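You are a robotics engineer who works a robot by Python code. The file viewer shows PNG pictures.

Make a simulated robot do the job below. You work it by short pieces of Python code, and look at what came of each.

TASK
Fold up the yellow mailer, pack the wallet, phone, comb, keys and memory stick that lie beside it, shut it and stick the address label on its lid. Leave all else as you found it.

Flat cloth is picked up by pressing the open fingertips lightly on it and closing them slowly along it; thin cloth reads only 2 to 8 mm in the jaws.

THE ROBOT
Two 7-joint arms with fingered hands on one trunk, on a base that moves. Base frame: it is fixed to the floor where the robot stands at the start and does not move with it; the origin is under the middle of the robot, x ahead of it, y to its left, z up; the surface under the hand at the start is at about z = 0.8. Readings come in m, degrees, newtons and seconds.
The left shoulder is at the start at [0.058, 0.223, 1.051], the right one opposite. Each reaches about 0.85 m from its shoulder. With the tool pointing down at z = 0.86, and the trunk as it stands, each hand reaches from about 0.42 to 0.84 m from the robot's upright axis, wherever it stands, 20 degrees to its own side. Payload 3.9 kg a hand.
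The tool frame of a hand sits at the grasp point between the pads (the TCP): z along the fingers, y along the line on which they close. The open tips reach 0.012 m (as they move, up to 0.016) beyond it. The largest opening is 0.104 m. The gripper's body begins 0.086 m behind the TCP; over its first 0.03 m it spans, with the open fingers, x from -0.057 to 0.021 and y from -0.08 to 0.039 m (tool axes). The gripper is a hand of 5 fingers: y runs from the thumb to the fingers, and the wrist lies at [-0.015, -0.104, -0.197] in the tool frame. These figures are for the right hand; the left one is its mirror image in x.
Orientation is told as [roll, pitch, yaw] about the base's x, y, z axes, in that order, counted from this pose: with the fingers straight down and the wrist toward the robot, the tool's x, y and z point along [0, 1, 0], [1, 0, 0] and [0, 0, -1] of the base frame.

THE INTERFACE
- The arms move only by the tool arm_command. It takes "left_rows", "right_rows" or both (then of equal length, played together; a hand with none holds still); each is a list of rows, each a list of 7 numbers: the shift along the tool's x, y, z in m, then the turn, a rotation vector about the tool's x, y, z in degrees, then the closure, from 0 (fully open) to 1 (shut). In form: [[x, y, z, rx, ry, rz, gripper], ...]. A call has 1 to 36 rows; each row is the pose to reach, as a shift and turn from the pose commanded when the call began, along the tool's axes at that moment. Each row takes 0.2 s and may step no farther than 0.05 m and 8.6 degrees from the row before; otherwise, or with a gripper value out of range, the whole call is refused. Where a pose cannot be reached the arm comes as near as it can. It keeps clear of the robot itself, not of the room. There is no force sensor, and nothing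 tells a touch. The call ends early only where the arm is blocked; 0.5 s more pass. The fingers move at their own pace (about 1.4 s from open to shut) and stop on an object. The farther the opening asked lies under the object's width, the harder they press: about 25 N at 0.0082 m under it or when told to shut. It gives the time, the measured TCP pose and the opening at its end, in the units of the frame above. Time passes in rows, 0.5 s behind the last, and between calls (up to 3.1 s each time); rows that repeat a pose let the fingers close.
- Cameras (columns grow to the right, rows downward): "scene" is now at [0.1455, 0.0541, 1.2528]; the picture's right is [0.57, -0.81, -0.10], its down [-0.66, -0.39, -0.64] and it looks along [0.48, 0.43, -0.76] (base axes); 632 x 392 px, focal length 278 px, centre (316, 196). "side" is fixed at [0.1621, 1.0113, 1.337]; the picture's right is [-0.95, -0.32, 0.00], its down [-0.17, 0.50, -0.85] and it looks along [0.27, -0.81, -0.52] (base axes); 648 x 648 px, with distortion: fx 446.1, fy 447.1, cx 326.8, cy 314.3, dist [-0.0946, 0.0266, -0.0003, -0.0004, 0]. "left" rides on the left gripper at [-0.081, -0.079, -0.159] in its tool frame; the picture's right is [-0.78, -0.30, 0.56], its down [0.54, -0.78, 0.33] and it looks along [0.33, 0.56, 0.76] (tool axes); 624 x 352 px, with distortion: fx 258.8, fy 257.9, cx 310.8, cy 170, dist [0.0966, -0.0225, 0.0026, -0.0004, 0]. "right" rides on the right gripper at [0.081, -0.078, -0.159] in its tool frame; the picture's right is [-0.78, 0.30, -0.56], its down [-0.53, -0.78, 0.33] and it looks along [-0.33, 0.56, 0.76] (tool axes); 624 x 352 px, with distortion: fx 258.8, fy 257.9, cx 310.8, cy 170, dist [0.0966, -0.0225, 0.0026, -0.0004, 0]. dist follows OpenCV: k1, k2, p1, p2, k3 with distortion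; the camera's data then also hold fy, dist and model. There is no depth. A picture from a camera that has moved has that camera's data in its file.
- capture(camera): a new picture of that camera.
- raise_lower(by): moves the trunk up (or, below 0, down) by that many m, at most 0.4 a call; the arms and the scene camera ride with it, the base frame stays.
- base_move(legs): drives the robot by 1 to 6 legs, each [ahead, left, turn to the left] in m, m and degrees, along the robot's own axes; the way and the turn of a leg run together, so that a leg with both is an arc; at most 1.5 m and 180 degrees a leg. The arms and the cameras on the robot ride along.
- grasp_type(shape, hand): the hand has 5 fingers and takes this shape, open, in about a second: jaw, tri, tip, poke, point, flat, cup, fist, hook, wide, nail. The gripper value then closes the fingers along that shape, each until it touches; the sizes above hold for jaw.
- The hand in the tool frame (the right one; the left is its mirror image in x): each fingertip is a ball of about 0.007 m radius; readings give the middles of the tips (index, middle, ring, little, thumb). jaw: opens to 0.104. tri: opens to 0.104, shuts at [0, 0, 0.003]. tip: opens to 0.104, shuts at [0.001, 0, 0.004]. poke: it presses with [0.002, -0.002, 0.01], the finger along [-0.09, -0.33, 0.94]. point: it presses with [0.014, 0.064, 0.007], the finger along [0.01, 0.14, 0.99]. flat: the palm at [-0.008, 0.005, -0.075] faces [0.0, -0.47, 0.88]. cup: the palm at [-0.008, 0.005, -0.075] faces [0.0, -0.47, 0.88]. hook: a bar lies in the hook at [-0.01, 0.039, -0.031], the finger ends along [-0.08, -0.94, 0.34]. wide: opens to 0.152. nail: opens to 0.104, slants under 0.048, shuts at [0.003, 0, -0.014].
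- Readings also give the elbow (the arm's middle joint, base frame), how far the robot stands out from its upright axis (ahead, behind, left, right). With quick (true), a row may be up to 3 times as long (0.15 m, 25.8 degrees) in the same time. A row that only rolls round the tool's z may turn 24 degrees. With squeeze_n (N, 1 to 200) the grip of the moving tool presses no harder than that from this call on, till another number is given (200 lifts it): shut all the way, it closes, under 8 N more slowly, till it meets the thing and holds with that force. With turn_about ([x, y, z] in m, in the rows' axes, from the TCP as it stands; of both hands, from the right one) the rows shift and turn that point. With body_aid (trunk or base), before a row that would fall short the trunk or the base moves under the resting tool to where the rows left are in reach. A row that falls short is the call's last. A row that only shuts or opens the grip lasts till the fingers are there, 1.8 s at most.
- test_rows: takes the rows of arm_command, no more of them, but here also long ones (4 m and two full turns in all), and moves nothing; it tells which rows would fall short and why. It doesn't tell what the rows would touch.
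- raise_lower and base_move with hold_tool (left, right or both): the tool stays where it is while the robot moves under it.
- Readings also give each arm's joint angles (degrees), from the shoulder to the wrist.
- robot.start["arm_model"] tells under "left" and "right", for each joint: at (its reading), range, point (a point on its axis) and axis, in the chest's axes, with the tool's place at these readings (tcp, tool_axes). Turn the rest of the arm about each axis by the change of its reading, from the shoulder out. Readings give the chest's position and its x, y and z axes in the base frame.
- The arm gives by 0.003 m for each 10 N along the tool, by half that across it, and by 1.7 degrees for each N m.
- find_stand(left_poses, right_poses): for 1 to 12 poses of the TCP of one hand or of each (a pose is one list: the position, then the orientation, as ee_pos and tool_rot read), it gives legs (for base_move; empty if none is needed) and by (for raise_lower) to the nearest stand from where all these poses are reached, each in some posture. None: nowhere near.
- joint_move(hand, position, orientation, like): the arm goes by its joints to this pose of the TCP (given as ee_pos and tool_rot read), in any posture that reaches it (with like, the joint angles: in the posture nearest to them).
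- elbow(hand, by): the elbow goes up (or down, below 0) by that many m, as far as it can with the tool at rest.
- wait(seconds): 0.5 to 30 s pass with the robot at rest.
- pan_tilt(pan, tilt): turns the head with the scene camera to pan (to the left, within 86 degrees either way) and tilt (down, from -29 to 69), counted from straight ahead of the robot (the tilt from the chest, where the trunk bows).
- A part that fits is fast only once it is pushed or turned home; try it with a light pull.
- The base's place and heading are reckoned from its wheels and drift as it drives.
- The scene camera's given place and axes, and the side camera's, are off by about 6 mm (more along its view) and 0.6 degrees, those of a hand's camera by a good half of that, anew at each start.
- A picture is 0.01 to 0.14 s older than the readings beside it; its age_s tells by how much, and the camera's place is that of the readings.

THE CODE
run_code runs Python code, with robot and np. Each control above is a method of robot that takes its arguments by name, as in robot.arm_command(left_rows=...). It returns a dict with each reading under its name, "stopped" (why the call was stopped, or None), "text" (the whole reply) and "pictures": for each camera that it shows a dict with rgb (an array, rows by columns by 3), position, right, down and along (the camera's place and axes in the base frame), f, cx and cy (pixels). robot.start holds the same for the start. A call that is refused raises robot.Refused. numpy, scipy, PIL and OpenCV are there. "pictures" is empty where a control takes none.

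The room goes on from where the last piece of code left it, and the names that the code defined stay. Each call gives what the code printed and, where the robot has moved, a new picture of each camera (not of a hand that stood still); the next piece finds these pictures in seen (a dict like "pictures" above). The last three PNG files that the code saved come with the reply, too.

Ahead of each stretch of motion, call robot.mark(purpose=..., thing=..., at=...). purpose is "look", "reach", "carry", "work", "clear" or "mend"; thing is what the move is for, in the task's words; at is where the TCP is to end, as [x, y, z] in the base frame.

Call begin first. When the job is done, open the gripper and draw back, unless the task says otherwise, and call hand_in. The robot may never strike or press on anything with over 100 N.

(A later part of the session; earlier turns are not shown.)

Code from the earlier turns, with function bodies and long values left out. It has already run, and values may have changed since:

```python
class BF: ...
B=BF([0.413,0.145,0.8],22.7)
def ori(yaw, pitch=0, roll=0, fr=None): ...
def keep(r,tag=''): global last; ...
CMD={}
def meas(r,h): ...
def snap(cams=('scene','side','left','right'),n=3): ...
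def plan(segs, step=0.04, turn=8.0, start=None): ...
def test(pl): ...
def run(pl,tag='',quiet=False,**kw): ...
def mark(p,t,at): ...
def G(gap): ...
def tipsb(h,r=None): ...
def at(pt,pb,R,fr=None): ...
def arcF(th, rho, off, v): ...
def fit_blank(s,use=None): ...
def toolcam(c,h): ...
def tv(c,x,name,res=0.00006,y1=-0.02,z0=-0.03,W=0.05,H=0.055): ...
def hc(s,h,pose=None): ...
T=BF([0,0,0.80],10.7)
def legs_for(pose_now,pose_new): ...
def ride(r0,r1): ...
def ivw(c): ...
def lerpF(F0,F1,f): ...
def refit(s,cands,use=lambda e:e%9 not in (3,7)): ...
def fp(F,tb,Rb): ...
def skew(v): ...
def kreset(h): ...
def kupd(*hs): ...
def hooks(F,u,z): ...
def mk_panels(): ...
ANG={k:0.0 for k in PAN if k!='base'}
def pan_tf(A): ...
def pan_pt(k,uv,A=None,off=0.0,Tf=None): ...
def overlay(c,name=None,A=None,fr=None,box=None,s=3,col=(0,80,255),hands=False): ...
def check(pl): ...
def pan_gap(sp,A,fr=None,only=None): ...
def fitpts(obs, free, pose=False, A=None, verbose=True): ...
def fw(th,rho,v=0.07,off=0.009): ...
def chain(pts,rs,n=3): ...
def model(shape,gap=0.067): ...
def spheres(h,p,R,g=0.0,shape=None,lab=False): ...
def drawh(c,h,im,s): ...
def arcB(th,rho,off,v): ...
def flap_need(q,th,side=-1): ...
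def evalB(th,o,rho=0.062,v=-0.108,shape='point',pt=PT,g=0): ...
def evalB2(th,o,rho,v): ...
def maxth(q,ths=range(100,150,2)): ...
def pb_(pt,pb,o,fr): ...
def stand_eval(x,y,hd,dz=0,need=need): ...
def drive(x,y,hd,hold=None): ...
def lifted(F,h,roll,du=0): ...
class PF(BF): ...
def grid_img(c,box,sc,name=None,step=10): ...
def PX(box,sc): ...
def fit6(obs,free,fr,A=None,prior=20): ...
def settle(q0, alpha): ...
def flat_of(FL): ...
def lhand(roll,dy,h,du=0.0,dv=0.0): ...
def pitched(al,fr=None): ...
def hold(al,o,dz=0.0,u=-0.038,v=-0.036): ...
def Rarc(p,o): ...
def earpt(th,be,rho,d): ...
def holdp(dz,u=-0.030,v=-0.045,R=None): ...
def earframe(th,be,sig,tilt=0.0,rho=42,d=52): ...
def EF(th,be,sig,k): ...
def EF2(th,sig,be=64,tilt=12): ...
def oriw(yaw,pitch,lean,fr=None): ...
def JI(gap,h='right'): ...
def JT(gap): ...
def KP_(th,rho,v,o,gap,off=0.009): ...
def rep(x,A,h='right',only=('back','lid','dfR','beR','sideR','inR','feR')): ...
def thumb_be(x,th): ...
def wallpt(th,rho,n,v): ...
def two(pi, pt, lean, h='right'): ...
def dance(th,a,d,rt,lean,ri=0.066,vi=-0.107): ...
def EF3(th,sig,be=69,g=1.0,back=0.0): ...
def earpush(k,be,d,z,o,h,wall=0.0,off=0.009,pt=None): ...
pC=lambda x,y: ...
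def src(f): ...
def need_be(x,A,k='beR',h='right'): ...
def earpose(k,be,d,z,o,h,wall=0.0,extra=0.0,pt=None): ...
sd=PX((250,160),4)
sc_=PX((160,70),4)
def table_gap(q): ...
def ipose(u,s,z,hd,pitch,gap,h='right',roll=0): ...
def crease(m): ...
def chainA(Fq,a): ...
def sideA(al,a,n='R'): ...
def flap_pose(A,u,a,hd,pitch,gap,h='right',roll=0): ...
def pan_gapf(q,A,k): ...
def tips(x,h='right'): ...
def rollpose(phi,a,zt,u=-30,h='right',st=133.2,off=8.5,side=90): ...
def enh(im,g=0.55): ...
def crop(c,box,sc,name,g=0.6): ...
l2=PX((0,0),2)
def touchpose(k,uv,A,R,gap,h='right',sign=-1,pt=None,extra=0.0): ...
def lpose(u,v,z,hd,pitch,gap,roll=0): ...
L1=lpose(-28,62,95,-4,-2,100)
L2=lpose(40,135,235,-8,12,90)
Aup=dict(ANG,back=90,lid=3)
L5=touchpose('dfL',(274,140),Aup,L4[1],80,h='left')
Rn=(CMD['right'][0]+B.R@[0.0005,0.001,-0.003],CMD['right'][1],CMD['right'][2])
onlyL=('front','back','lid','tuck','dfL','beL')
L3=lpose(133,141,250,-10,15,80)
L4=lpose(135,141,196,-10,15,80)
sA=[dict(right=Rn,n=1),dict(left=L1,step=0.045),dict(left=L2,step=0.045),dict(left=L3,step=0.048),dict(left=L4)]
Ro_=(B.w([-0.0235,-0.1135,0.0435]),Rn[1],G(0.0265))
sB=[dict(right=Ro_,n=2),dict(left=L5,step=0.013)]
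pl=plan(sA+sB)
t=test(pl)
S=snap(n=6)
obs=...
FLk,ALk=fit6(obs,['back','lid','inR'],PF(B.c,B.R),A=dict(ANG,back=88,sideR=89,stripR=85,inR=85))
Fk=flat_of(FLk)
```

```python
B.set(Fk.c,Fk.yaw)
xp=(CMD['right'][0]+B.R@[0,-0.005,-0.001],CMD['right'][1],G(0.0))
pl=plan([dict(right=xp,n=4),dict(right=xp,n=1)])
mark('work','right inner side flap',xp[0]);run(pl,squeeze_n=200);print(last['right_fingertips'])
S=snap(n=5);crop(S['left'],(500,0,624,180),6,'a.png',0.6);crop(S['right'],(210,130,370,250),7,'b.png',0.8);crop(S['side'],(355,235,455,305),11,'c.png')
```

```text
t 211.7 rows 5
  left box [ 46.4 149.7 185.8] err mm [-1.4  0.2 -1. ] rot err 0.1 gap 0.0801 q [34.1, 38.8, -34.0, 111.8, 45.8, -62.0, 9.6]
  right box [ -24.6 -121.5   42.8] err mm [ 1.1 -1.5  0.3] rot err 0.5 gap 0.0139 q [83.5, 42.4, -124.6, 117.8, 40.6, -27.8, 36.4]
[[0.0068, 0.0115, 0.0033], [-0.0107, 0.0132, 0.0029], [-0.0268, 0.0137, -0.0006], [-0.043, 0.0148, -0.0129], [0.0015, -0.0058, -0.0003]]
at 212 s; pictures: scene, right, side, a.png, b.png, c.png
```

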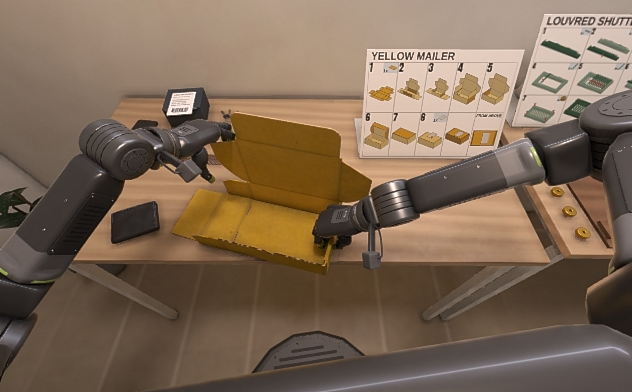

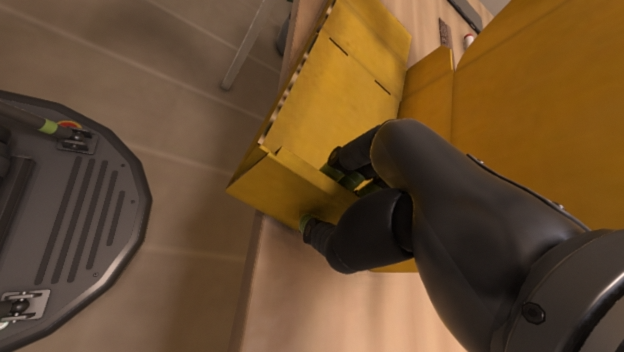

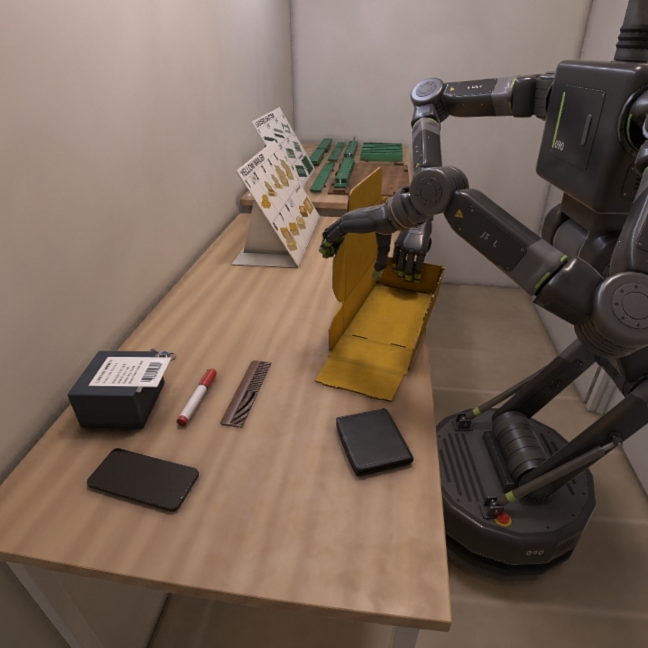

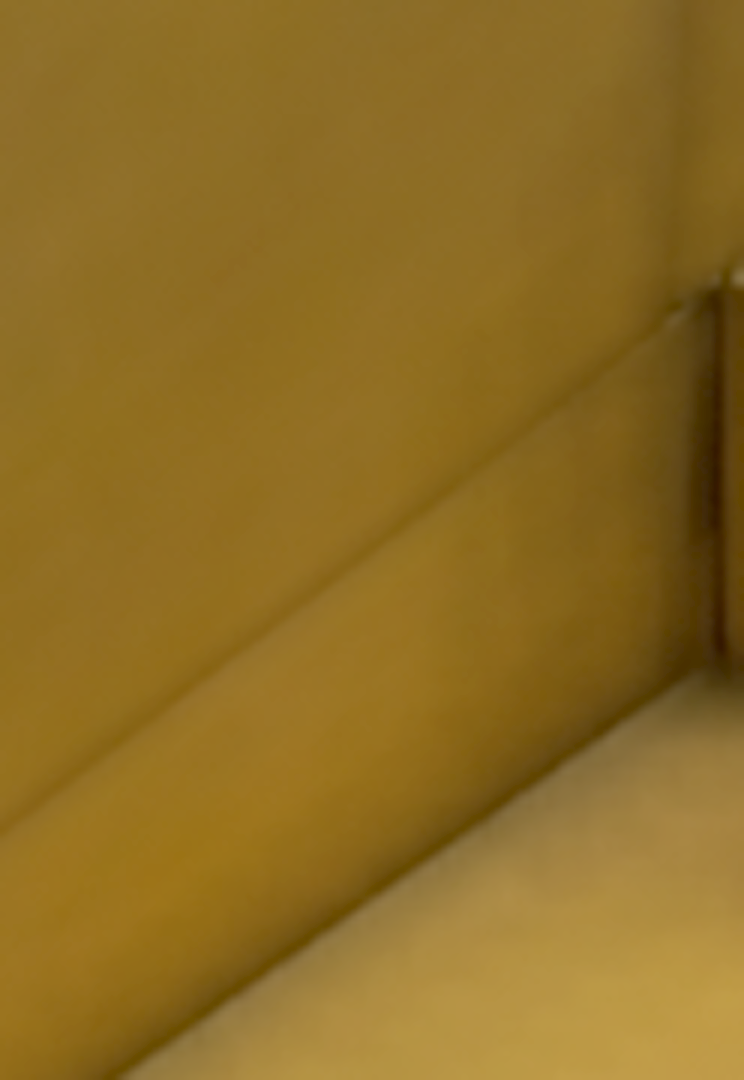

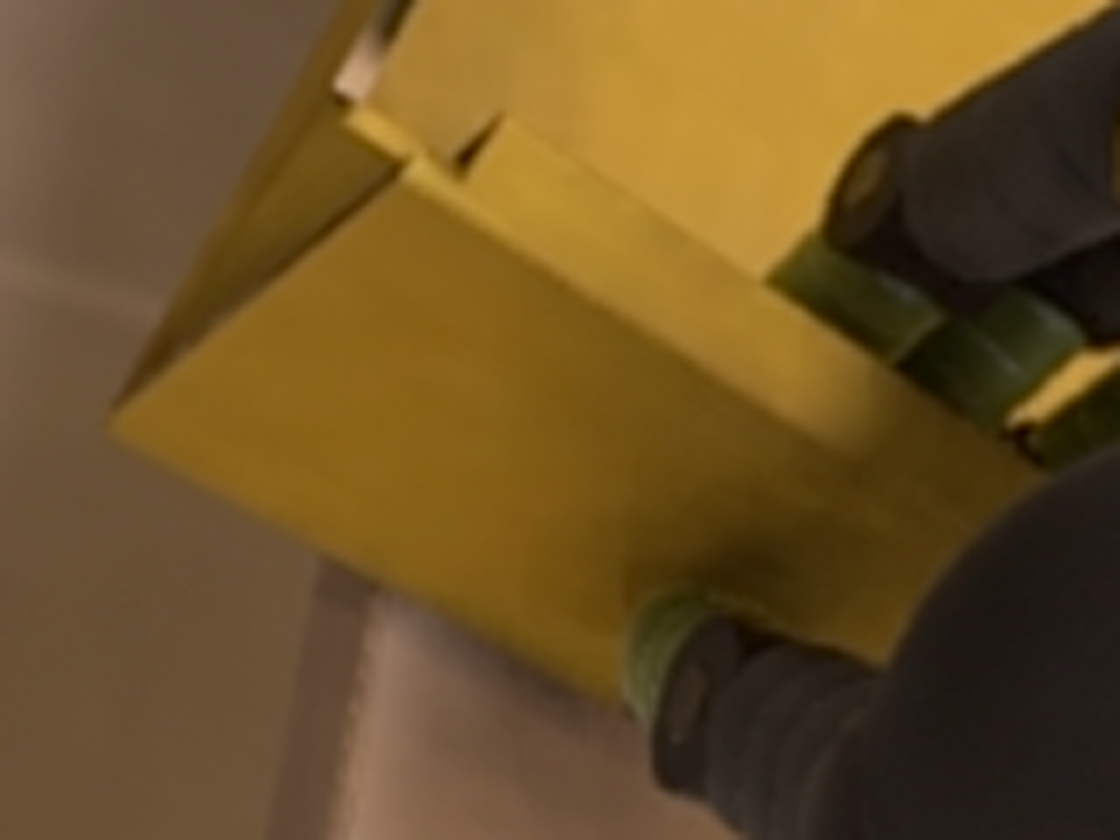

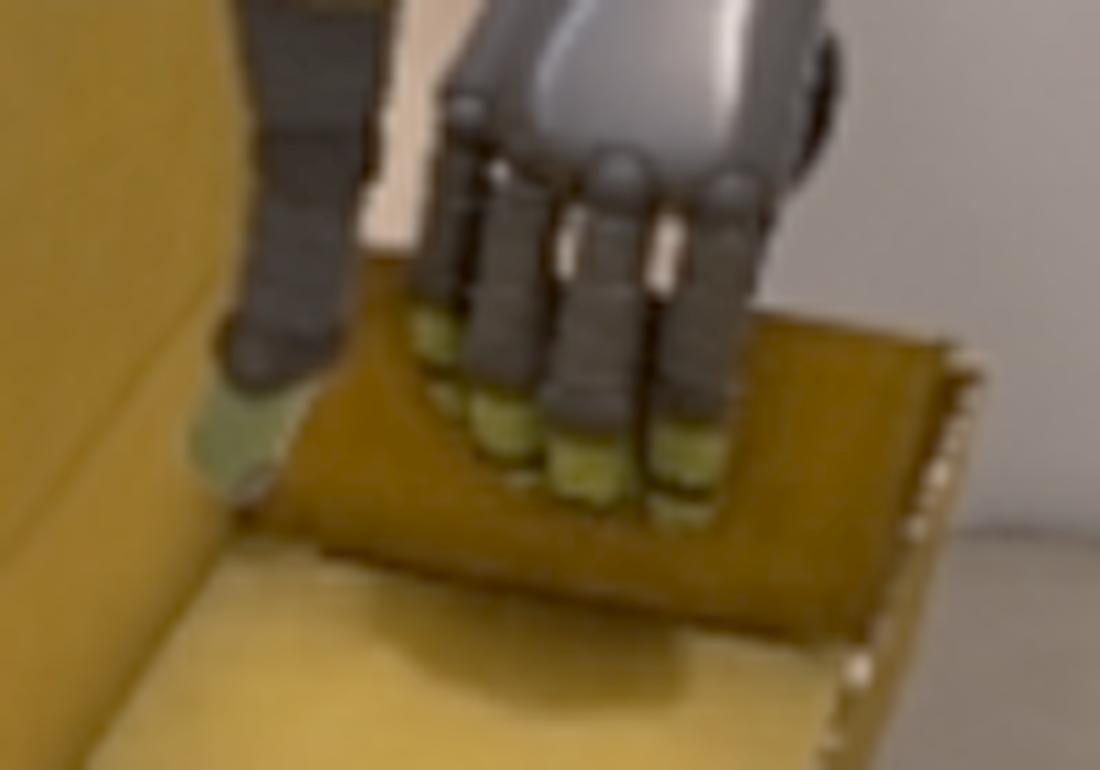

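```python
ANG.update(front=85,back=88,lid=-1,feR=90,beR=90,sideR=90,stripR=90,inR=90,dfR=15)
Bold=BF(B.c.copy(),B.yaw)
Bn=BF(T.w([0.308,0.055,0]),20.7)
def ride_with(x,F0,F1): return (F1.w(F0.b(x[0])),F1.R@F0.R.T@x[1],x[2])
def mixF(F0,F1,f): return BF(F0.c*(1-f)+F1.c*f,F0.yaw*(1-f)+F1.yaw*f)
sT=[{h:ride_with(CMD[h],Bold,mixF(Bold,Bn,f)) for h in CMD} for f in np.linspace(0,1,7)[1:]]
pl=plan(sT);t=test(pl)
B.set(Bn.c,Bn.yaw)
onlyL=('front','back','dfL','beL','feL','sideL','inL')
BE=[]
for be,d,z,o in [(0,0.056,0.027,(-104,42,-5)),(25,0.056,0.027,(-90,42,-3)),(50,0.056,0.026,(-76,40,0)),(75,0.056,0.025,(-60,37,0)),(100,0.057,0.024,(-46,34,-4)),(120,0.058,0.023,(-36,32,-8)),(135,0.058,0.023,(-30,30,-12))]:
    x,A=earpose('beL',be,d,z,o,'left');BE.append(x);print(be,*tips(x,'left'),rep(x,A,'left',only=onlyL))
FEl=[]
for be,d,z,o in [(0,0.032,0.026,(-45,25,0)),(25,0.040,0.025,(-50,27,0)),(50,0.048,0.024,(-56,30,0)),(75,0.054,0.023,(-66,33,0)),(100,0.058,0.022,(-78,35,-4)),(118,0.060,0.022,(-86,35,-8)),(135,0.060,0.022,(-92,35,-12))]:
    ANG['beL']=90;x,A=earpose('feL',be,d,z,o,'left');FEl.append(x);print(be,*tips(x,'left'),rep(x,A,'left',only=onlyL),need_be(x,A,'beL','left') if be>90 else '')
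ANG['beL']=0
need2={'b0':('left',*BE[0][:2]),'b135':('left',*BE[-1][:2]),'f0':('left',*FEl[0][:2]),'f135':('left',*FEl[-1][:2]),'lift':('left',*ipose(-60,268,-23,80,60,102,'left')[:2]),'roll':('left',*rollpose(180,45,36,h='left')[0][:2]),'hold':('right',*ipose(-10,55,0,90,-7,100)[:2]),'holdF':('right',*ipose(-25,30,0,5,-7,100)[:2])}
x_,y_,hd_=last['robot x, y, heading']
for dz in (0,-0.06,-0.12): stand_eval(x_,y_,hd_,dz,need2)
stand_eval(-0.08,0.06,10,0,need2);stand_eval(-0.08,0.06,10,-0.06,need2)
B.set(Bold.c,Bold.yaw)
```

```text
TEST 6 every row is in reach
left fingertips at the last pose, as now bent (base frame): [[0.33, 0.27, 0.996], [0.328, 0.287, 0.996], [0.324, 0.302, 1.0], [0.319, 0.318, 1.014], [0.238, 0.262, 0.972]]
right fingertips at the last pose, as now bent (base frame): [[0.301, -0.002, 0.84], [0.316, 0.005, 0.84], [0.332, 0.011, 0.844], [0.347, 0.017, 0.855], [0.312, -0.017, 0.844]]
0 [ 88. 178.  27.] [ 97. 188.  18.] low 9 thumb | front 170in back 48fi feL 161in beL 0in dfL 30in sideL 15th inL 24th
25 [ 64. 176.  28.] [ 70. 188.  19.] low 10 thumb | front 146in back 45fi feL 136in beL 0in dfL 28fi sideL 9th inL 12th
50 [ 43. 165.  28.] [ 46. 178.  19.] low 11 thumb | front 123in back 43fi feL 105th beL 0in dfL 26fi sideL 9th inL 17th
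75 [ 28. 146.  28.] [ 27. 160.  19.] low 11 thumb | front 101in back 40fi feL 65th beL 0in dfL 27fi sideL 9th inL 30th
100 [ 22. 122.  27.] [ 18. 135.  19.] low 10 thumb | front 70th back 30fi feL 39pa beL 0in dfL 25fi sideL 9th inL 51th
120 [ 25. 102.  26.] [ 18. 114.  18.] low 9 thumb | front 54th back 21fi feL 23fl beL 0in dfL 23fi sideL 11th inL 63fi
135 [31. 89. 25.] [ 23. 101.  18.] low 9 thumb | front 50pa back 14fi feL 20fl beL 0in dfL 18fi sideL 14fi inL 71fi
0 [-127.  154.   23.] [-133.  168.   17.] low 9 thumb | front 35fi back 176fi feL 0fi beL 106fi dfL 170fi sideL 27fi inL 39fi 
25 [-92. 171.  25.] [-97. 186.  19.] low 10 thumb | front 34in back 149fi feL 0fi beL 86fi dfL 138fi sideL 15fi inL 22fi 
50 [-56. 167.  27.] [-59. 181.  20.] low 12 thumb | front 41in back 114fi feL 0fi beL 59fi dfL 100fi sideL 10th inL 20th 
75 [-33. 149.  28.] [-33. 163.  21.] low 12 thumb | front 47in back 79fi feL 0in beL 30fi dfL 68fi sideL 11th inL 30th 
100 [-23. 121.  28.] [-20. 135.  20.] low 11 thumb | front 50in back 46fi feL 0in beL -3fi dfL 45fi sideL 10th inL 45th (np.float64(93.0), np.str_('fing'), np.float64(68.0), np.float64(60.0))
118 [-25. 102.  28.] [-20. 115.  19.] low 11 thumb | front 48in back 38fi feL 0in beL -2fi dfL 36fi sideL 11th inL 56th (np.float64(115.0), np.str_('fing'), np.float64(51.0), np.float64(69.0))
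135 [-33.  86.  27.] [-27.  98.  18.] low 10 thumb | front 40in back 38fi feL 0in beL 4pa dfL 36fi sideL 15th inL 65fl (np.float64(131.5), np.str_('fing'), np.float64(66.0), np.float64(65.0))
(-0.0635, -0.0221, 18.7, 0) b0 !1 q4=3 wx=0.55 | b135 36 q4=107 wx=0.30 | f0 18 q4=125 wx=0.15 | f135 37 q4=76 wx=0.43 | lift !1 q4=3 wx=0.29 | roll 37 q4=106 wx=0.39 | hold 44 q4=95 wx=0.43 | holdF 25 q4=118 wx=0.25
(-0.0635, -0.0221, 18.7, -0.06) b0 1 q4=7 wx=0.57 | b135 26 q4=117 wx=0.30 | f0 7 q4=136 wx=0.15 | f135 38 q4=86 wx=0.43 | lift 7 q4=36 wx=0.31 | roll 31 q4=112 wx=0.39 | hold 39 q4=102 wx=0.43 | holdF 13 q4=126 wx=0.25
(-0.0635, -0.0221, 18.7, -0.12) b0 7 q4=39 wx=0.57 | b135 18 q4=125 wx=0.30 | f0 !1 q4=143 wx=0.16 | f135 38 q4=95 wx=0.43 | lift 15 q4=58 wx=0.31 | roll 26 q4=117 wx=0.39 | hold 33 q4=107 wx=0.43 | holdF 1 q4=131 wx=0.25
(-0.08, 0.06, 10, 0) b0 17 q4=37 wx=0.51 | b135 31 q4=112 wx=0.26 | f0 13 q4=130 wx=0.11 | f135 50 q4=87 wx=0.39 | lift 14 q4=39 wx=0.23 | roll 30 q4=113 wx=0.35 | hold 41 q4=90 wx=0.45 | holdF 21 q4=122 wx=0.26
(-0.08, 0.06, 10, -0.06) b0 20 q4=55 wx=0.51 | b135 20 q4=123 wx=0.26 | f0 1 q4=142 wx=0.11 | f135 45 q4=98 wx=0.39 | lift 22 q4=63 wx=0.23 | roll 23 q4=120 wx=0.35 | hold 36 q4=97 wx=0.45 | holdF 14 q4=129 wx=0.26
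at 212 s; pictures: scene, side
```

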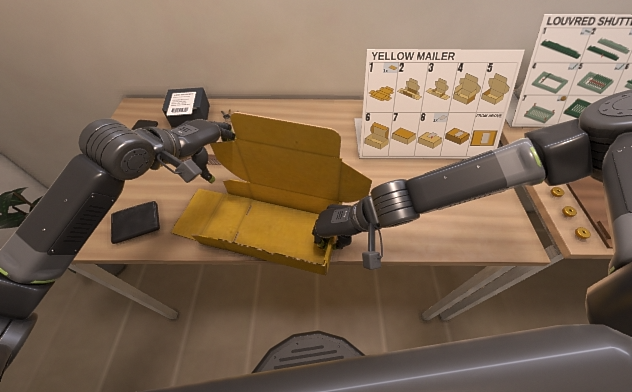

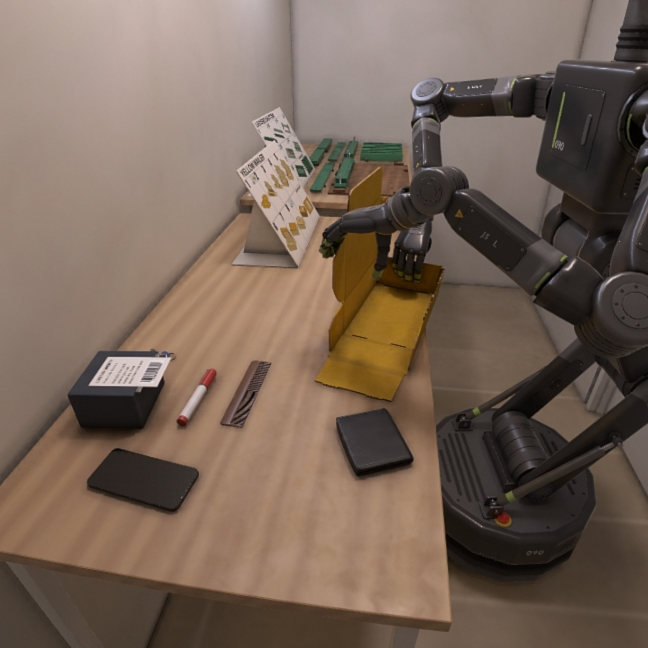

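```python
B.set(Bn.c,Bn.yaw);rel2={k:(h,B.b(p),B.R.T@R) for k,(h,p,R) in need2.items()};B.set(Bold.c,Bold.yaw)
for uT,vT,yaw in [(0.308,-0.02,20.7),(0.308,-0.05,20.7),(0.315,-0.04,24),(0.305,-0.04,22)]:
    F=BF(T.w([uT,vT,0]),yaw);print(uT,vT,yaw)
    for dz in (0,-0.03): stand_eval(x_,y_,hd_,dz,{k:(h,F.w(p),F.R@R) for k,(h,p,R) in rel2.items()})
```

```text
0.308 -0.02 20.7
(-0.0635, -0.0221, 18.7, 0) b0 !1 q4=3 wx=0.56 | b135 35 q4=108 wx=0.29 | f0 15 q4=128 wx=0.14 | f135 44 q4=80 wx=0.42 | lift 5 q4=28 wx=0.30 | roll 36 q4=107 wx=0.38 | hold 45 q4=98 wx=0.42 | holdF 17 q4=126 wx=0.24
(-0.0635, -0.0221, 18.7, -0.03) b0 13 q4=27 wx=0.56 | b135 30 q4=113 wx=0.29 | f0 9 q4=134 wx=0.14 | f135 45 q4=86 wx=0.42 | lift 16 q4=45 wx=0.30 | roll 33 q4=110 wx=0.38 | hold 41 q4=102 wx=0.42 | holdF 13 q4=130 wx=0.24
0.308 -0.05 20.7
(-0.0635, -0.0221, 18.7, 0) b0 12 q4=14 wx=0.56 | b135 36 q4=107 wx=0.28 | f0 15 q4=128 wx=0.14 | f135 46 q4=81 wx=0.42 | lift 16 q4=38 wx=0.29 | roll 37 q4=106 wx=0.38 | hold 45 q4=98 wx=0.41 | holdF 15 q4=128 wx=0.24
(-0.0635, -0.0221, 18.7, -0.03) b0 17 q4=34 wx=0.56 | b135 30 q4=113 wx=0.28 | f0 9 q4=134 wx=0.14 | f135 47 q4=86 wx=0.42 | lift 21 q4=52 wx=0.29 | roll 33 q4=110 wx=0.38 | hold 41 q4=102 wx=0.41 | holdF 11 q4=132 wx=0.24
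0.315 -0.04 24
(-0.0635, -0.0221, 18.7, 0) b0 18 q4=28 wx=0.54 | b135 35 q4=108 wx=0.28 | f0 15 q4=128 wx=0.13 | f135 48 q4=83 wx=0.41 | lift 19 q4=43 wx=0.27 | roll 36 q4=107 wx=0.37 | hold 43 q4=94 wx=0.43 | holdF 17 q4=126 wx=0.25
(-0.0635, -0.0221, 18.7, -0.03) b0 20 q4=40 wx=0.54 | b135 30 q4=113 wx=0.28 | f0 9 q4=134 wx=0.13 | f135 50 q4=88 wx=0.41 | lift 23 q4=55 wx=0.27 | roll 32 q4=111 wx=0.37 | hold 41 q4=98 wx=0.43 | holdF 12 q4=131 wx=0.25
0.305 -0.04 22
(-0.0635, -0.0221, 18.7, 0) b0 13 q4=25 wx=0.55 | b135 34 q4=109 wx=0.27 | f0 14 q4=129 wx=0.13 | f135 48 q4=83 wx=0.41 | lift 17 q4=39 wx=0.28 | roll 35 q4=108 wx=0.37 | hold 45 q4=98 wx=0.41 | holdF 15 q4=128 wx=0.24
(-0.0635, -0.0221, 18.7, -0.03) b0 18 q4=39 wx=0.55 | b135 29 q4=114 wx=0.27 | f0 9 q4=134 wx=0.13 | f135 48 q4=88 wx=0.41 | lift 21 q4=53 wx=0.28 | roll 32 q4=111 wx=0.37 | hold 41 q4=102 wx=0.41 | holdF 11 q4=132 wx=0.24
at 212 s; pictures: none, as the robot has not moved
```

```python
Bn=BF(T.w([0.313,-0.04,0]),24)
sT=[{h:ride_with(CMD[h],Bold,mixF(Bold,Bn,f)) for h in CMD} for f in [0.06,0.16,0.3,0.45,0.6,0.75,0.87,0.96,1.0]]
pl=plan(sT);check(pl);t=test(pl)
if 'short' not in t['text']:
    mark('carry','mailer (turn it so the left flap overhangs)',pl['right'][-1][0]);B.set(Bn.c,Bn.yaw);run(pl)
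    S=snap();overlay(S['side'],'a.png',box=(280,140,510,390),s=4);overlay(S['scene'],'b.png',box=(180,70,460,310),s=4);overlay(S['left'],'c.png',s=2)
```

```text
min hand gap 0.232 at row 4
TEST 9 every row is in reach
left fingertips at the last pose, as now bent (base frame): [[0.344, 0.179, 0.996], [0.34, 0.196, 0.996], [0.336, 0.211, 1.0], [0.33, 0.227, 1.014], [0.252, 0.167, 0.972]]
right fingertips at the last pose, as now bent (base frame): [[0.33, -0.093, 0.84], [0.345, -0.086, 0.84], [0.36, -0.079, 0.844], [0.375, -0.072, 0.856], [0.342, -0.108, 0.844]]
t 214.7 rows 9
  left box [ 48.6 149.5 185.7] err mm [ 0.8  0.  -1.1] rot err 0.3 gap 0.0797 q [25.3, 21.8, -45.4, 133.0, -1.3, -94.7, 44.3]
  right box [ -25.8 -119.5   44. ] err mm [-0.2  0.4  1.5] rot err 0.3 gap 0.0101 q [84.2, 56.4, -121.0, 103.5, 116.5, -34.8, -69.7]
at 215 s; pictures: scene, right, left, side, a.png, b.png, c.png
```

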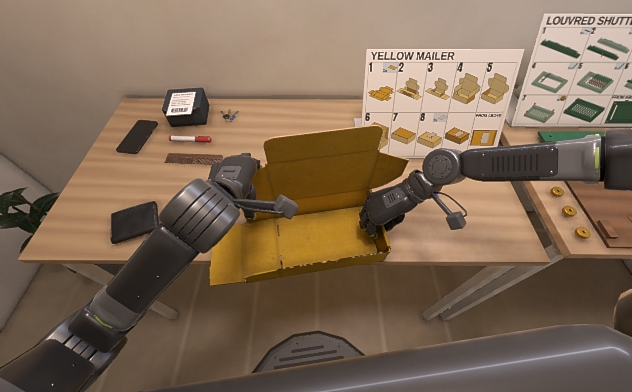

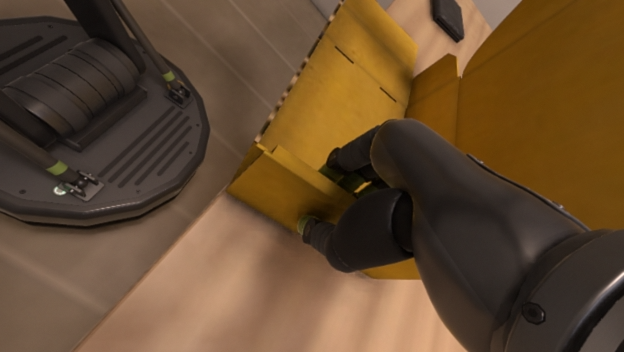

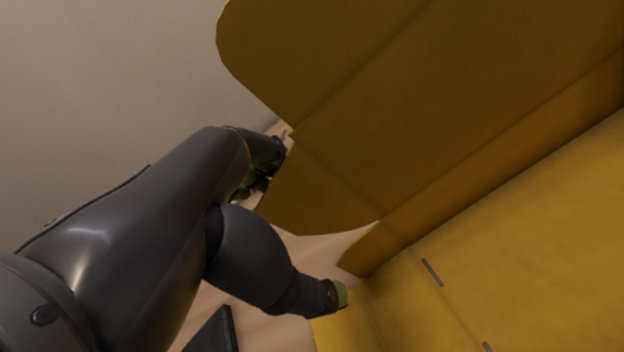

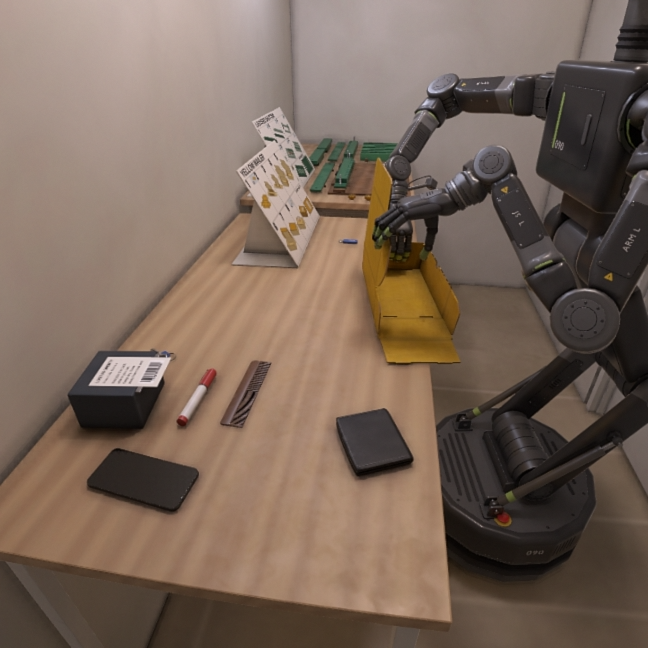

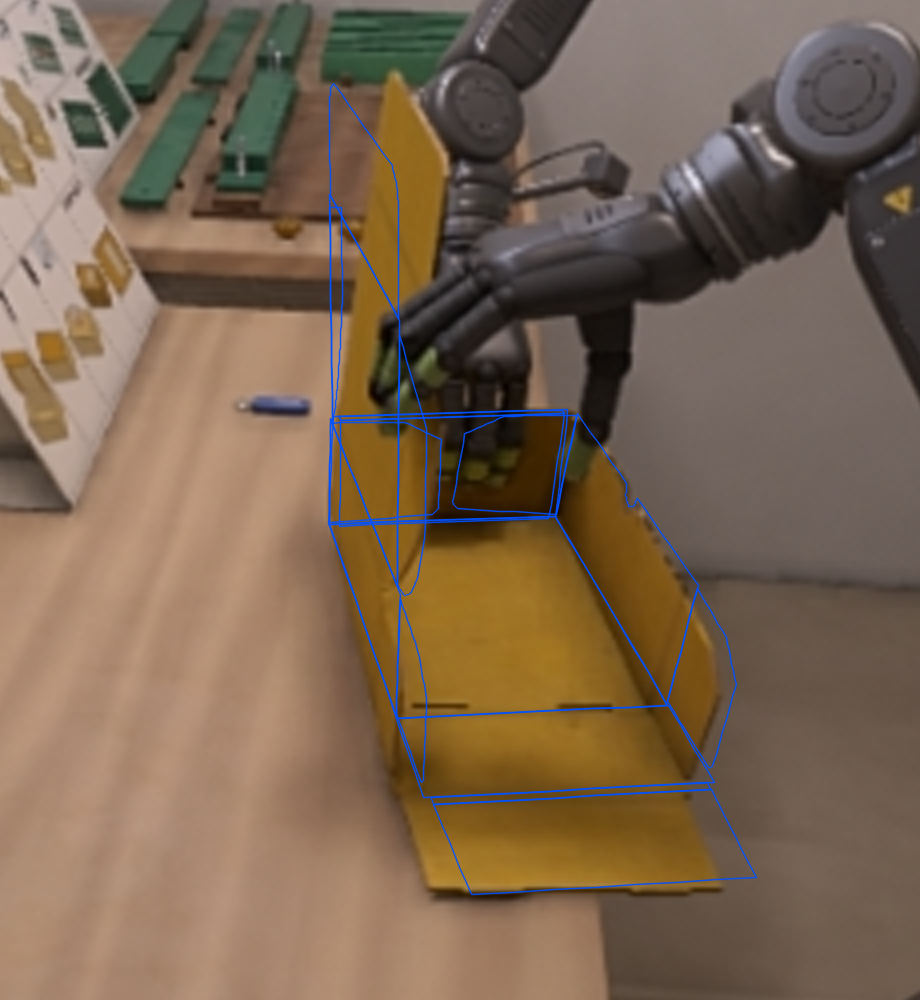

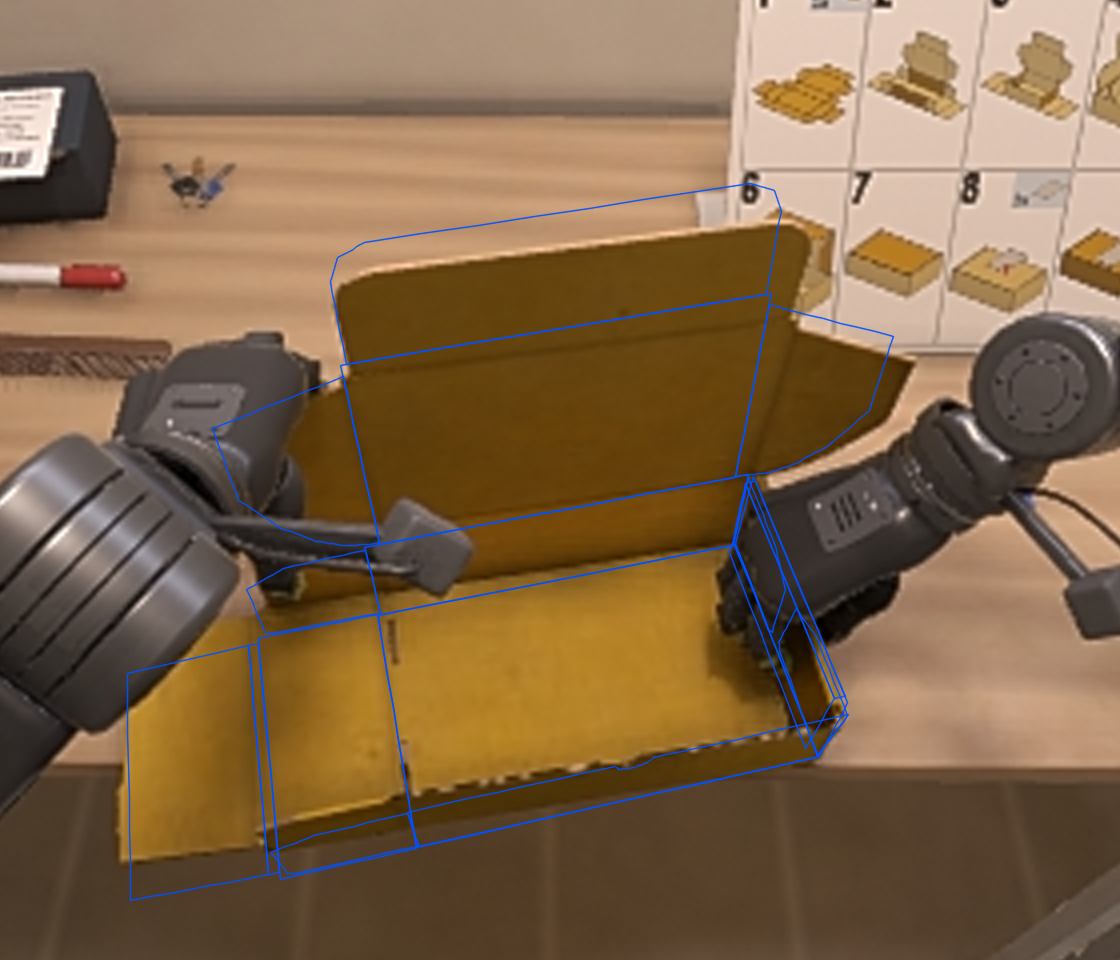

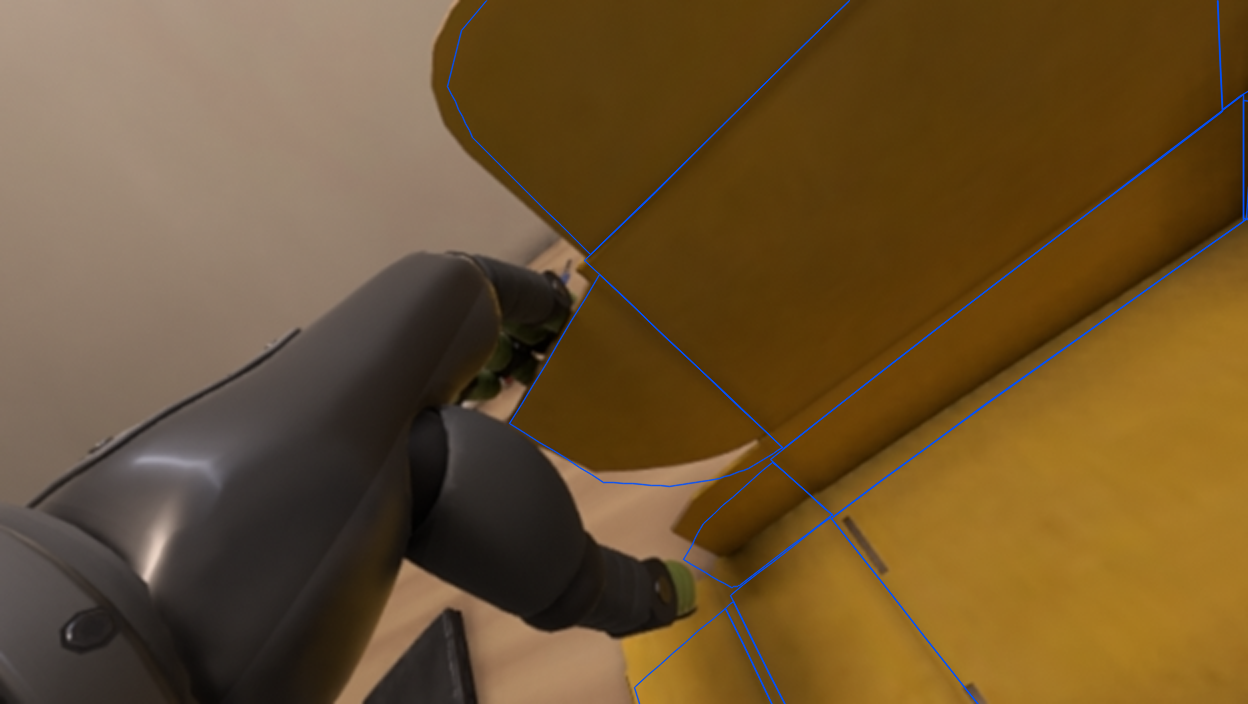

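```python
sd=PX((280,140),4);sc_=PX((180,70),4)
obs=[(S['side'],'inL',(72.7,286),sd(428,886)),(S['side'],'inL',(-72.7,286),sd(722,884)),(S['scene'],'inL',(-72.7,286),sc_(121,862)),(S['scene'],'sideR',(-79.5,-124),sc_(816,760)),(S['scene'],'sideR',(-79.5,-202.5),sc_(843,712)),
(S['right'],'sideR',(-79.5,-124),(227,191)),(S['left'],'back',(157,122),l2(757,441)),(S['left'],'lid',(309,113),l2(578,268)),(S['left'],'back',(79,122),l2(816,494)),(S['scene'],'lid',(309,-113),sc_(797,318)),(S['side'],'sideL',(-79.5,202.5),sd(692,790)),(S['scene'],'front',(-156,122.5),sc_(403,797)),(S['right'],'inL',(72.7,286),(417,43))]
FLl,ALl=fit6(obs,['front','back','lid'],PF(B.c,B.R),A=dict(ANG,back=90,lid=8))
Fl=flat_of(FLl);print(T.b(Fl.c),Fl.yaw,Fl.b(meas(last,'right')[0])*1000, T.b(Fl.w([-0.0727,0.286,0])))
overlay(S['side'],'a.png',A=ALl,fr=FLl,box=(280,140,510,390),s=4);overlay(S['right'],'c.png',A=ALl,fr=FLl,s=2)
```

```text
T [317.587  -37.1961   6.6681] rpy [-0.6 -2.9 21.1] {'front': 86.0, 'back': 88.7, 'lid': 4.5} res 3.0 0.82
[ 0.3177 -0.0372  0.    ] 21.077567646457346 [ -24.829 -122.587   44.   ] [0.1947 0.231  0.    ]
at 215 s; pictures: a.png, c.png
```

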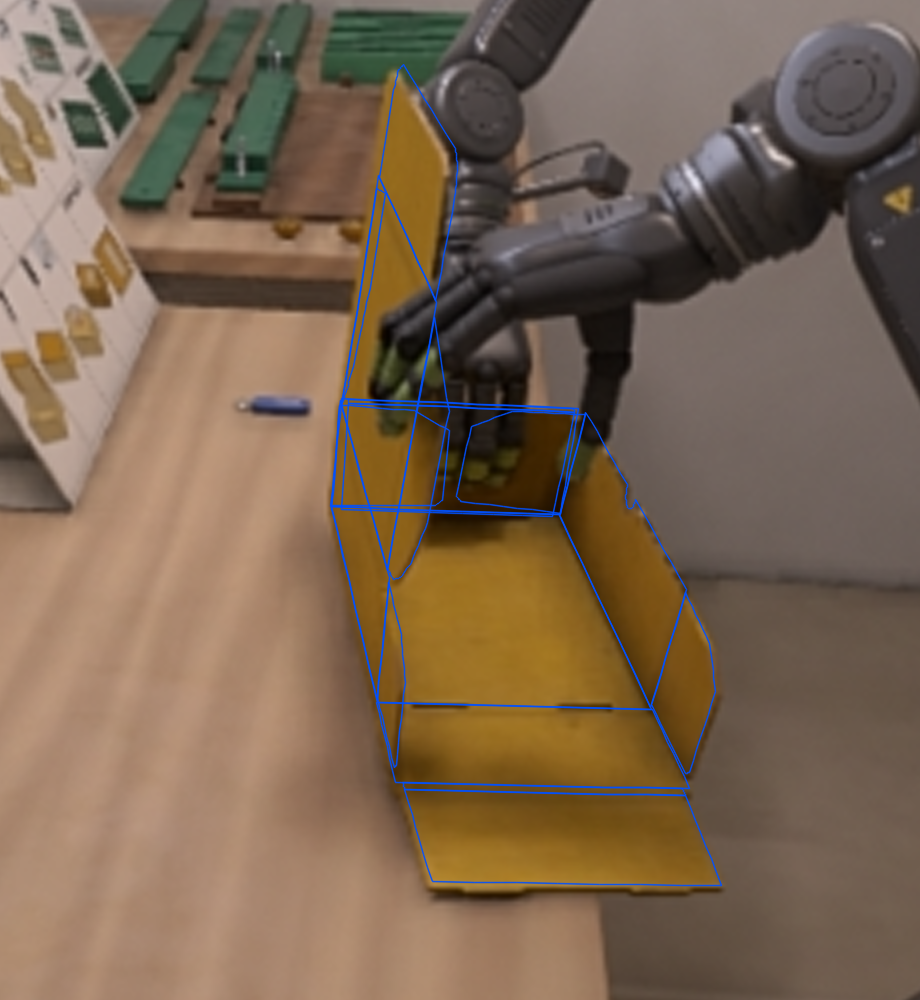

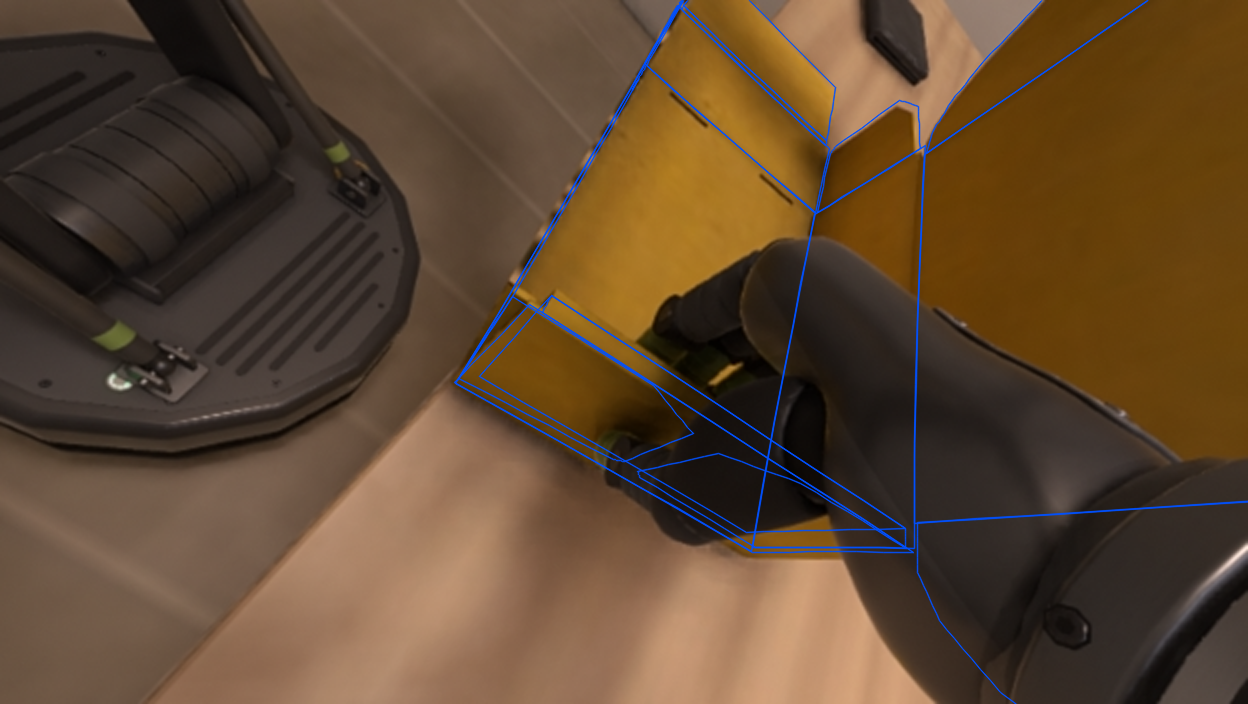

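```python
B.set(Fl.c,Fl.yaw);ANG.update(front=86,back=88,lid=0)
for h in CMD: kupd(h) if h=='left' and False else None
BE=[]
for be,d,z,o in [(0,0.056,0.028,(-97,42,-8)),(25,0.056,0.027,(-87,42,-4)),(50,0.056,0.026,(-74,40,0)),(75,0.056,0.025,(-60,37,0)),(100,0.057,0.024,(-46,34,-4)),(120,0.058,0.023,(-36,32,-8)),(134,0.058,0.023,(-30,30,-12))]:
    x,A=earpose('beL',be,d,z,o,'left');BE.append(x);print(be,*tips(x,'left'),rep(x,A,'left',only=onlyL))
La=lpose(112,150,205,-14,16,75);Lb=lpose(116,205,185,-45,26,45);Lc=lpose(112,215,95,-80,36,12);Ld=(BE[0][0]+B.R@[0.016,0.004,0.008],BE[0][1],1.0)
Rh0=ipose(-20,92,42,90,-5,52)
sA=[dict(left=La,n=1),dict(left=Lb,right=Rh0),dict(left=Lc),dict(left=Ld)]
pl=plan(sA)
for x in pl['left']: print(*tips(x,'left'),rep(x,ANG,'left',only=('lid','tuck','dfL','beL','sideL','inL')))
Rh1=ipose(-14,68,22,90,-7,100);Rh2=ipose(-14,68,10.5-13,90,-7,100)
for x in (Rh0,Rh1,Rh2): print(*tips(x),rep(x,ANG,only=('front','back','lid','dfR','sideR','stripR','inR')))
pl=plan(sA+[dict(right=Rh1),dict(right=Rh2)]+[dict(left=x) for x in BE]);check(pl);t=test(pl)
```

```text
0 [ 88. 178.  28.] [ 96. 188.  19.] low 10 thumb | front 169in back 48in feL 160in beL 0in dfL 30in sideL 15th inL 22th
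25 [ 64. 176.  28.] [ 69. 188.  19.] low 10 thumb | front 146in back 45fi feL 136in beL 0in dfL 29fi sideL 9th inL 12th
50 [ 43. 165.  28.] [ 45. 178.  19.] low 11 thumb | front 123in back 43fi feL 101th beL 0in dfL 26fi sideL 9th inL 17th
75 [ 28. 146.  28.] [ 27. 160.  19.] low 11 thumb | front 100in back 40fi feL 64th beL 0in dfL 26fi sideL 9th inL 30th
100 [ 22. 122.  27.] [ 18. 135.  19.] low 10 thumb | front 69th back 30fi feL 38pa beL 0in dfL 25fi sideL 9th inL 51th
120 [ 25. 102.  26.] [ 18. 114.  18.] low 9 thumb | front 53th back 21fi feL 22fl beL 0in dfL 23fi sideL 11th inL 63fi
134 [30. 90. 25.] [ 22. 101.  18.] low 9 thumb | front 49pa back 14fi feL 19fl beL 0in dfL 18fi sideL 14fi inL 71fi
[ 96. 143. 201.] [ 10. 167. 177.] low 168 thumb | lid 21in tuck 24in beL 117th dfL -1in sideL 167th inL 172th
[112. 150. 205.] [ 29. 177. 181.] low 173 thumb | lid 33in tuck 34in beL 111th dfL 16in sideL 171th inL 174th
[113. 159. 201.] [ 40. 193. 176.] low 168 thumb | lid 43in tuck 45in beL 104th dfL 17in sideL 166th inL 167th
[114. 170. 198.] [ 50. 207. 172.] low 163 thumb | lid 53in tuck 56in beL 101th dfL 18in sideL 162th inL 162th
[114. 181. 194.] [ 61. 222. 168.] low 159 thumb | lid 64in tuck 67in beL 100th dfL 19in sideL 159th inL 158th
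[115. 192. 189.] [ 71. 235. 163.] low 155 thumb | lid 76in tuck 79in beL 101th dfL 21in sideL 157th inL 153th
[116. 205. 185.] [ 82. 248. 160.] low 151 thumb | lid 89in tuck 92in beL 104th dfL 28in sideL 156th inL 150th
[114. 206. 167.] [ 89. 247. 143.] low 135 thumb | lid 89in tuck 95in beL 89th dfL 27in sideL 140th inL 134th
[113. 207. 150.] [ 96. 245. 127.] low 119 thumb | lid 90in tuck 101in beL 76th dfL 27in sideL 125th inL 119th
[112. 209. 132.] [103. 243. 111.] low 103 thumb | lid 92in tuck 110in beL 64th dfL 29in sideL 111th inL 105th
[111. 212. 113.] [109. 241.  95.] low 87 thumb | lid 95in tuck 122in beL 54th dfL 32in sideL 97th inL 91th
[112. 215.  95.] [114. 238.  80.] low 71 thumb | lid 98in tuck 134in beL 43in dfL 35in sideL 84th inL 79th
[109. 204.  76.] [114. 223.  62.] low 54 thumb | lid 87in tuck 138in beL 25in dfL 32in sideL 64th inL 63th
[106. 193.  56.] [113. 208.  44.] low 36 thumb | lid 77in tuck 144in beL 17in dfL 32in sideL 46th inL 48th
[104. 182.  36.] [112. 192.  27.] low 18 thumb | lid 68in tuck 150in beL 16in dfL 35in sideL 32th inL 38th
[-20. -92.  42.] [ -14. -159.   49.] low 34 fing | front 53in back 43fi lid 41fi dfR 32fl sideR 24fi stripR 24fi inR 17fi
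[-14. -68.  22.] [  -8. -182.   37.] low 14 fing | front 58in back 35fi lid 34fi dfR 25fl sideR 22th stripR 22th inR 23pa
[-14. -68.  -2.] [  -8. -182.   13.] low -11 fing | front 57in back 33fi lid 33fi dfR 18wr sideR 4th stripR 3pa inR 3pa
min hand gap 0.138 at row 29
TEST 30 every row is in reach
left fingertips at the last pose, as now bent (base frame): [[0.348, 0.113, 0.845], [0.354, 0.129, 0.842], [0.356, 0.145, 0.842], [0.354, 0.164, 0.853], [0.269, 0.131, 0.798]]
right fingertips at the last pose, as now bent (base frame): [[0.346, -0.09, 0.804], [0.363, -0.083, 0.804], [0.379, -0.077, 0.808], [0.391, -0.07, 0.819], [0.359, -0.103, 0.808]]
at 215 s; pictures: scene, side
```

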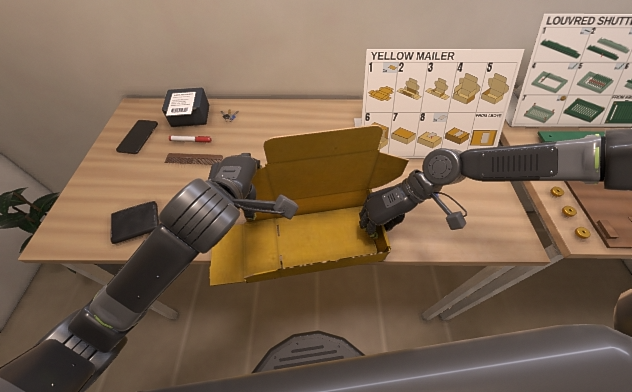

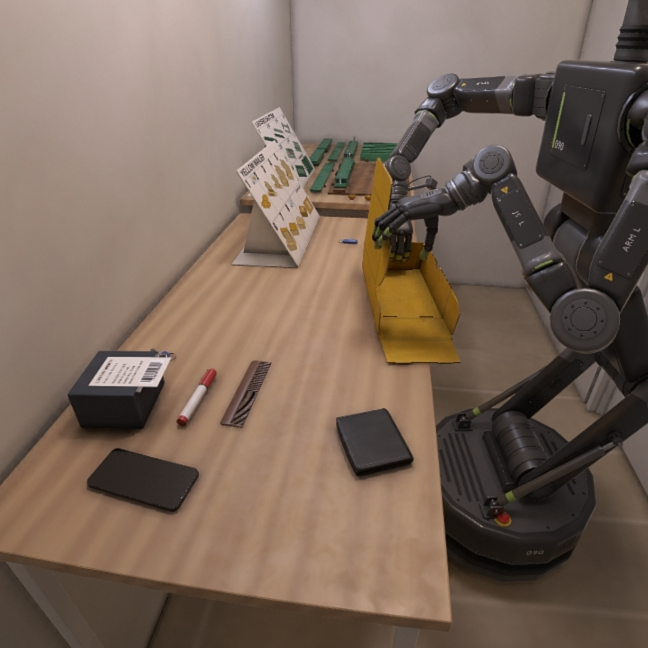

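```python
mark('reach','left back corner ear',Ld[0]);run(plan(sA))
S=snap();overlay(S['side'],'a.png',box=(280,140,510,390),s=4);overlay(S['scene'],'b.png',box=(180,70,460,310),s=4);overlay(S['right'],'c.png',s=2)
```

```text
t 219.1 rows 15
  left box [111.1 191.1  34.7] err mm [-0.3  3.3  1.4] rot err 1.1 gap 0.0001 q [51.0, 14.5, -43.4, 18.0, 120.7, -95.9, -112.5]
  right box [ -13.2 -124.8   48.9] err mm [ 0.8 -0.2  1. ] rot err 0.4 gap 0.0521 q [86.4, 54.4, -121.8, 102.5, 114.4, -36.4, -65.3]
at 226 s; pictures: scene, right, left, side, a.png, b.png, c.png
```

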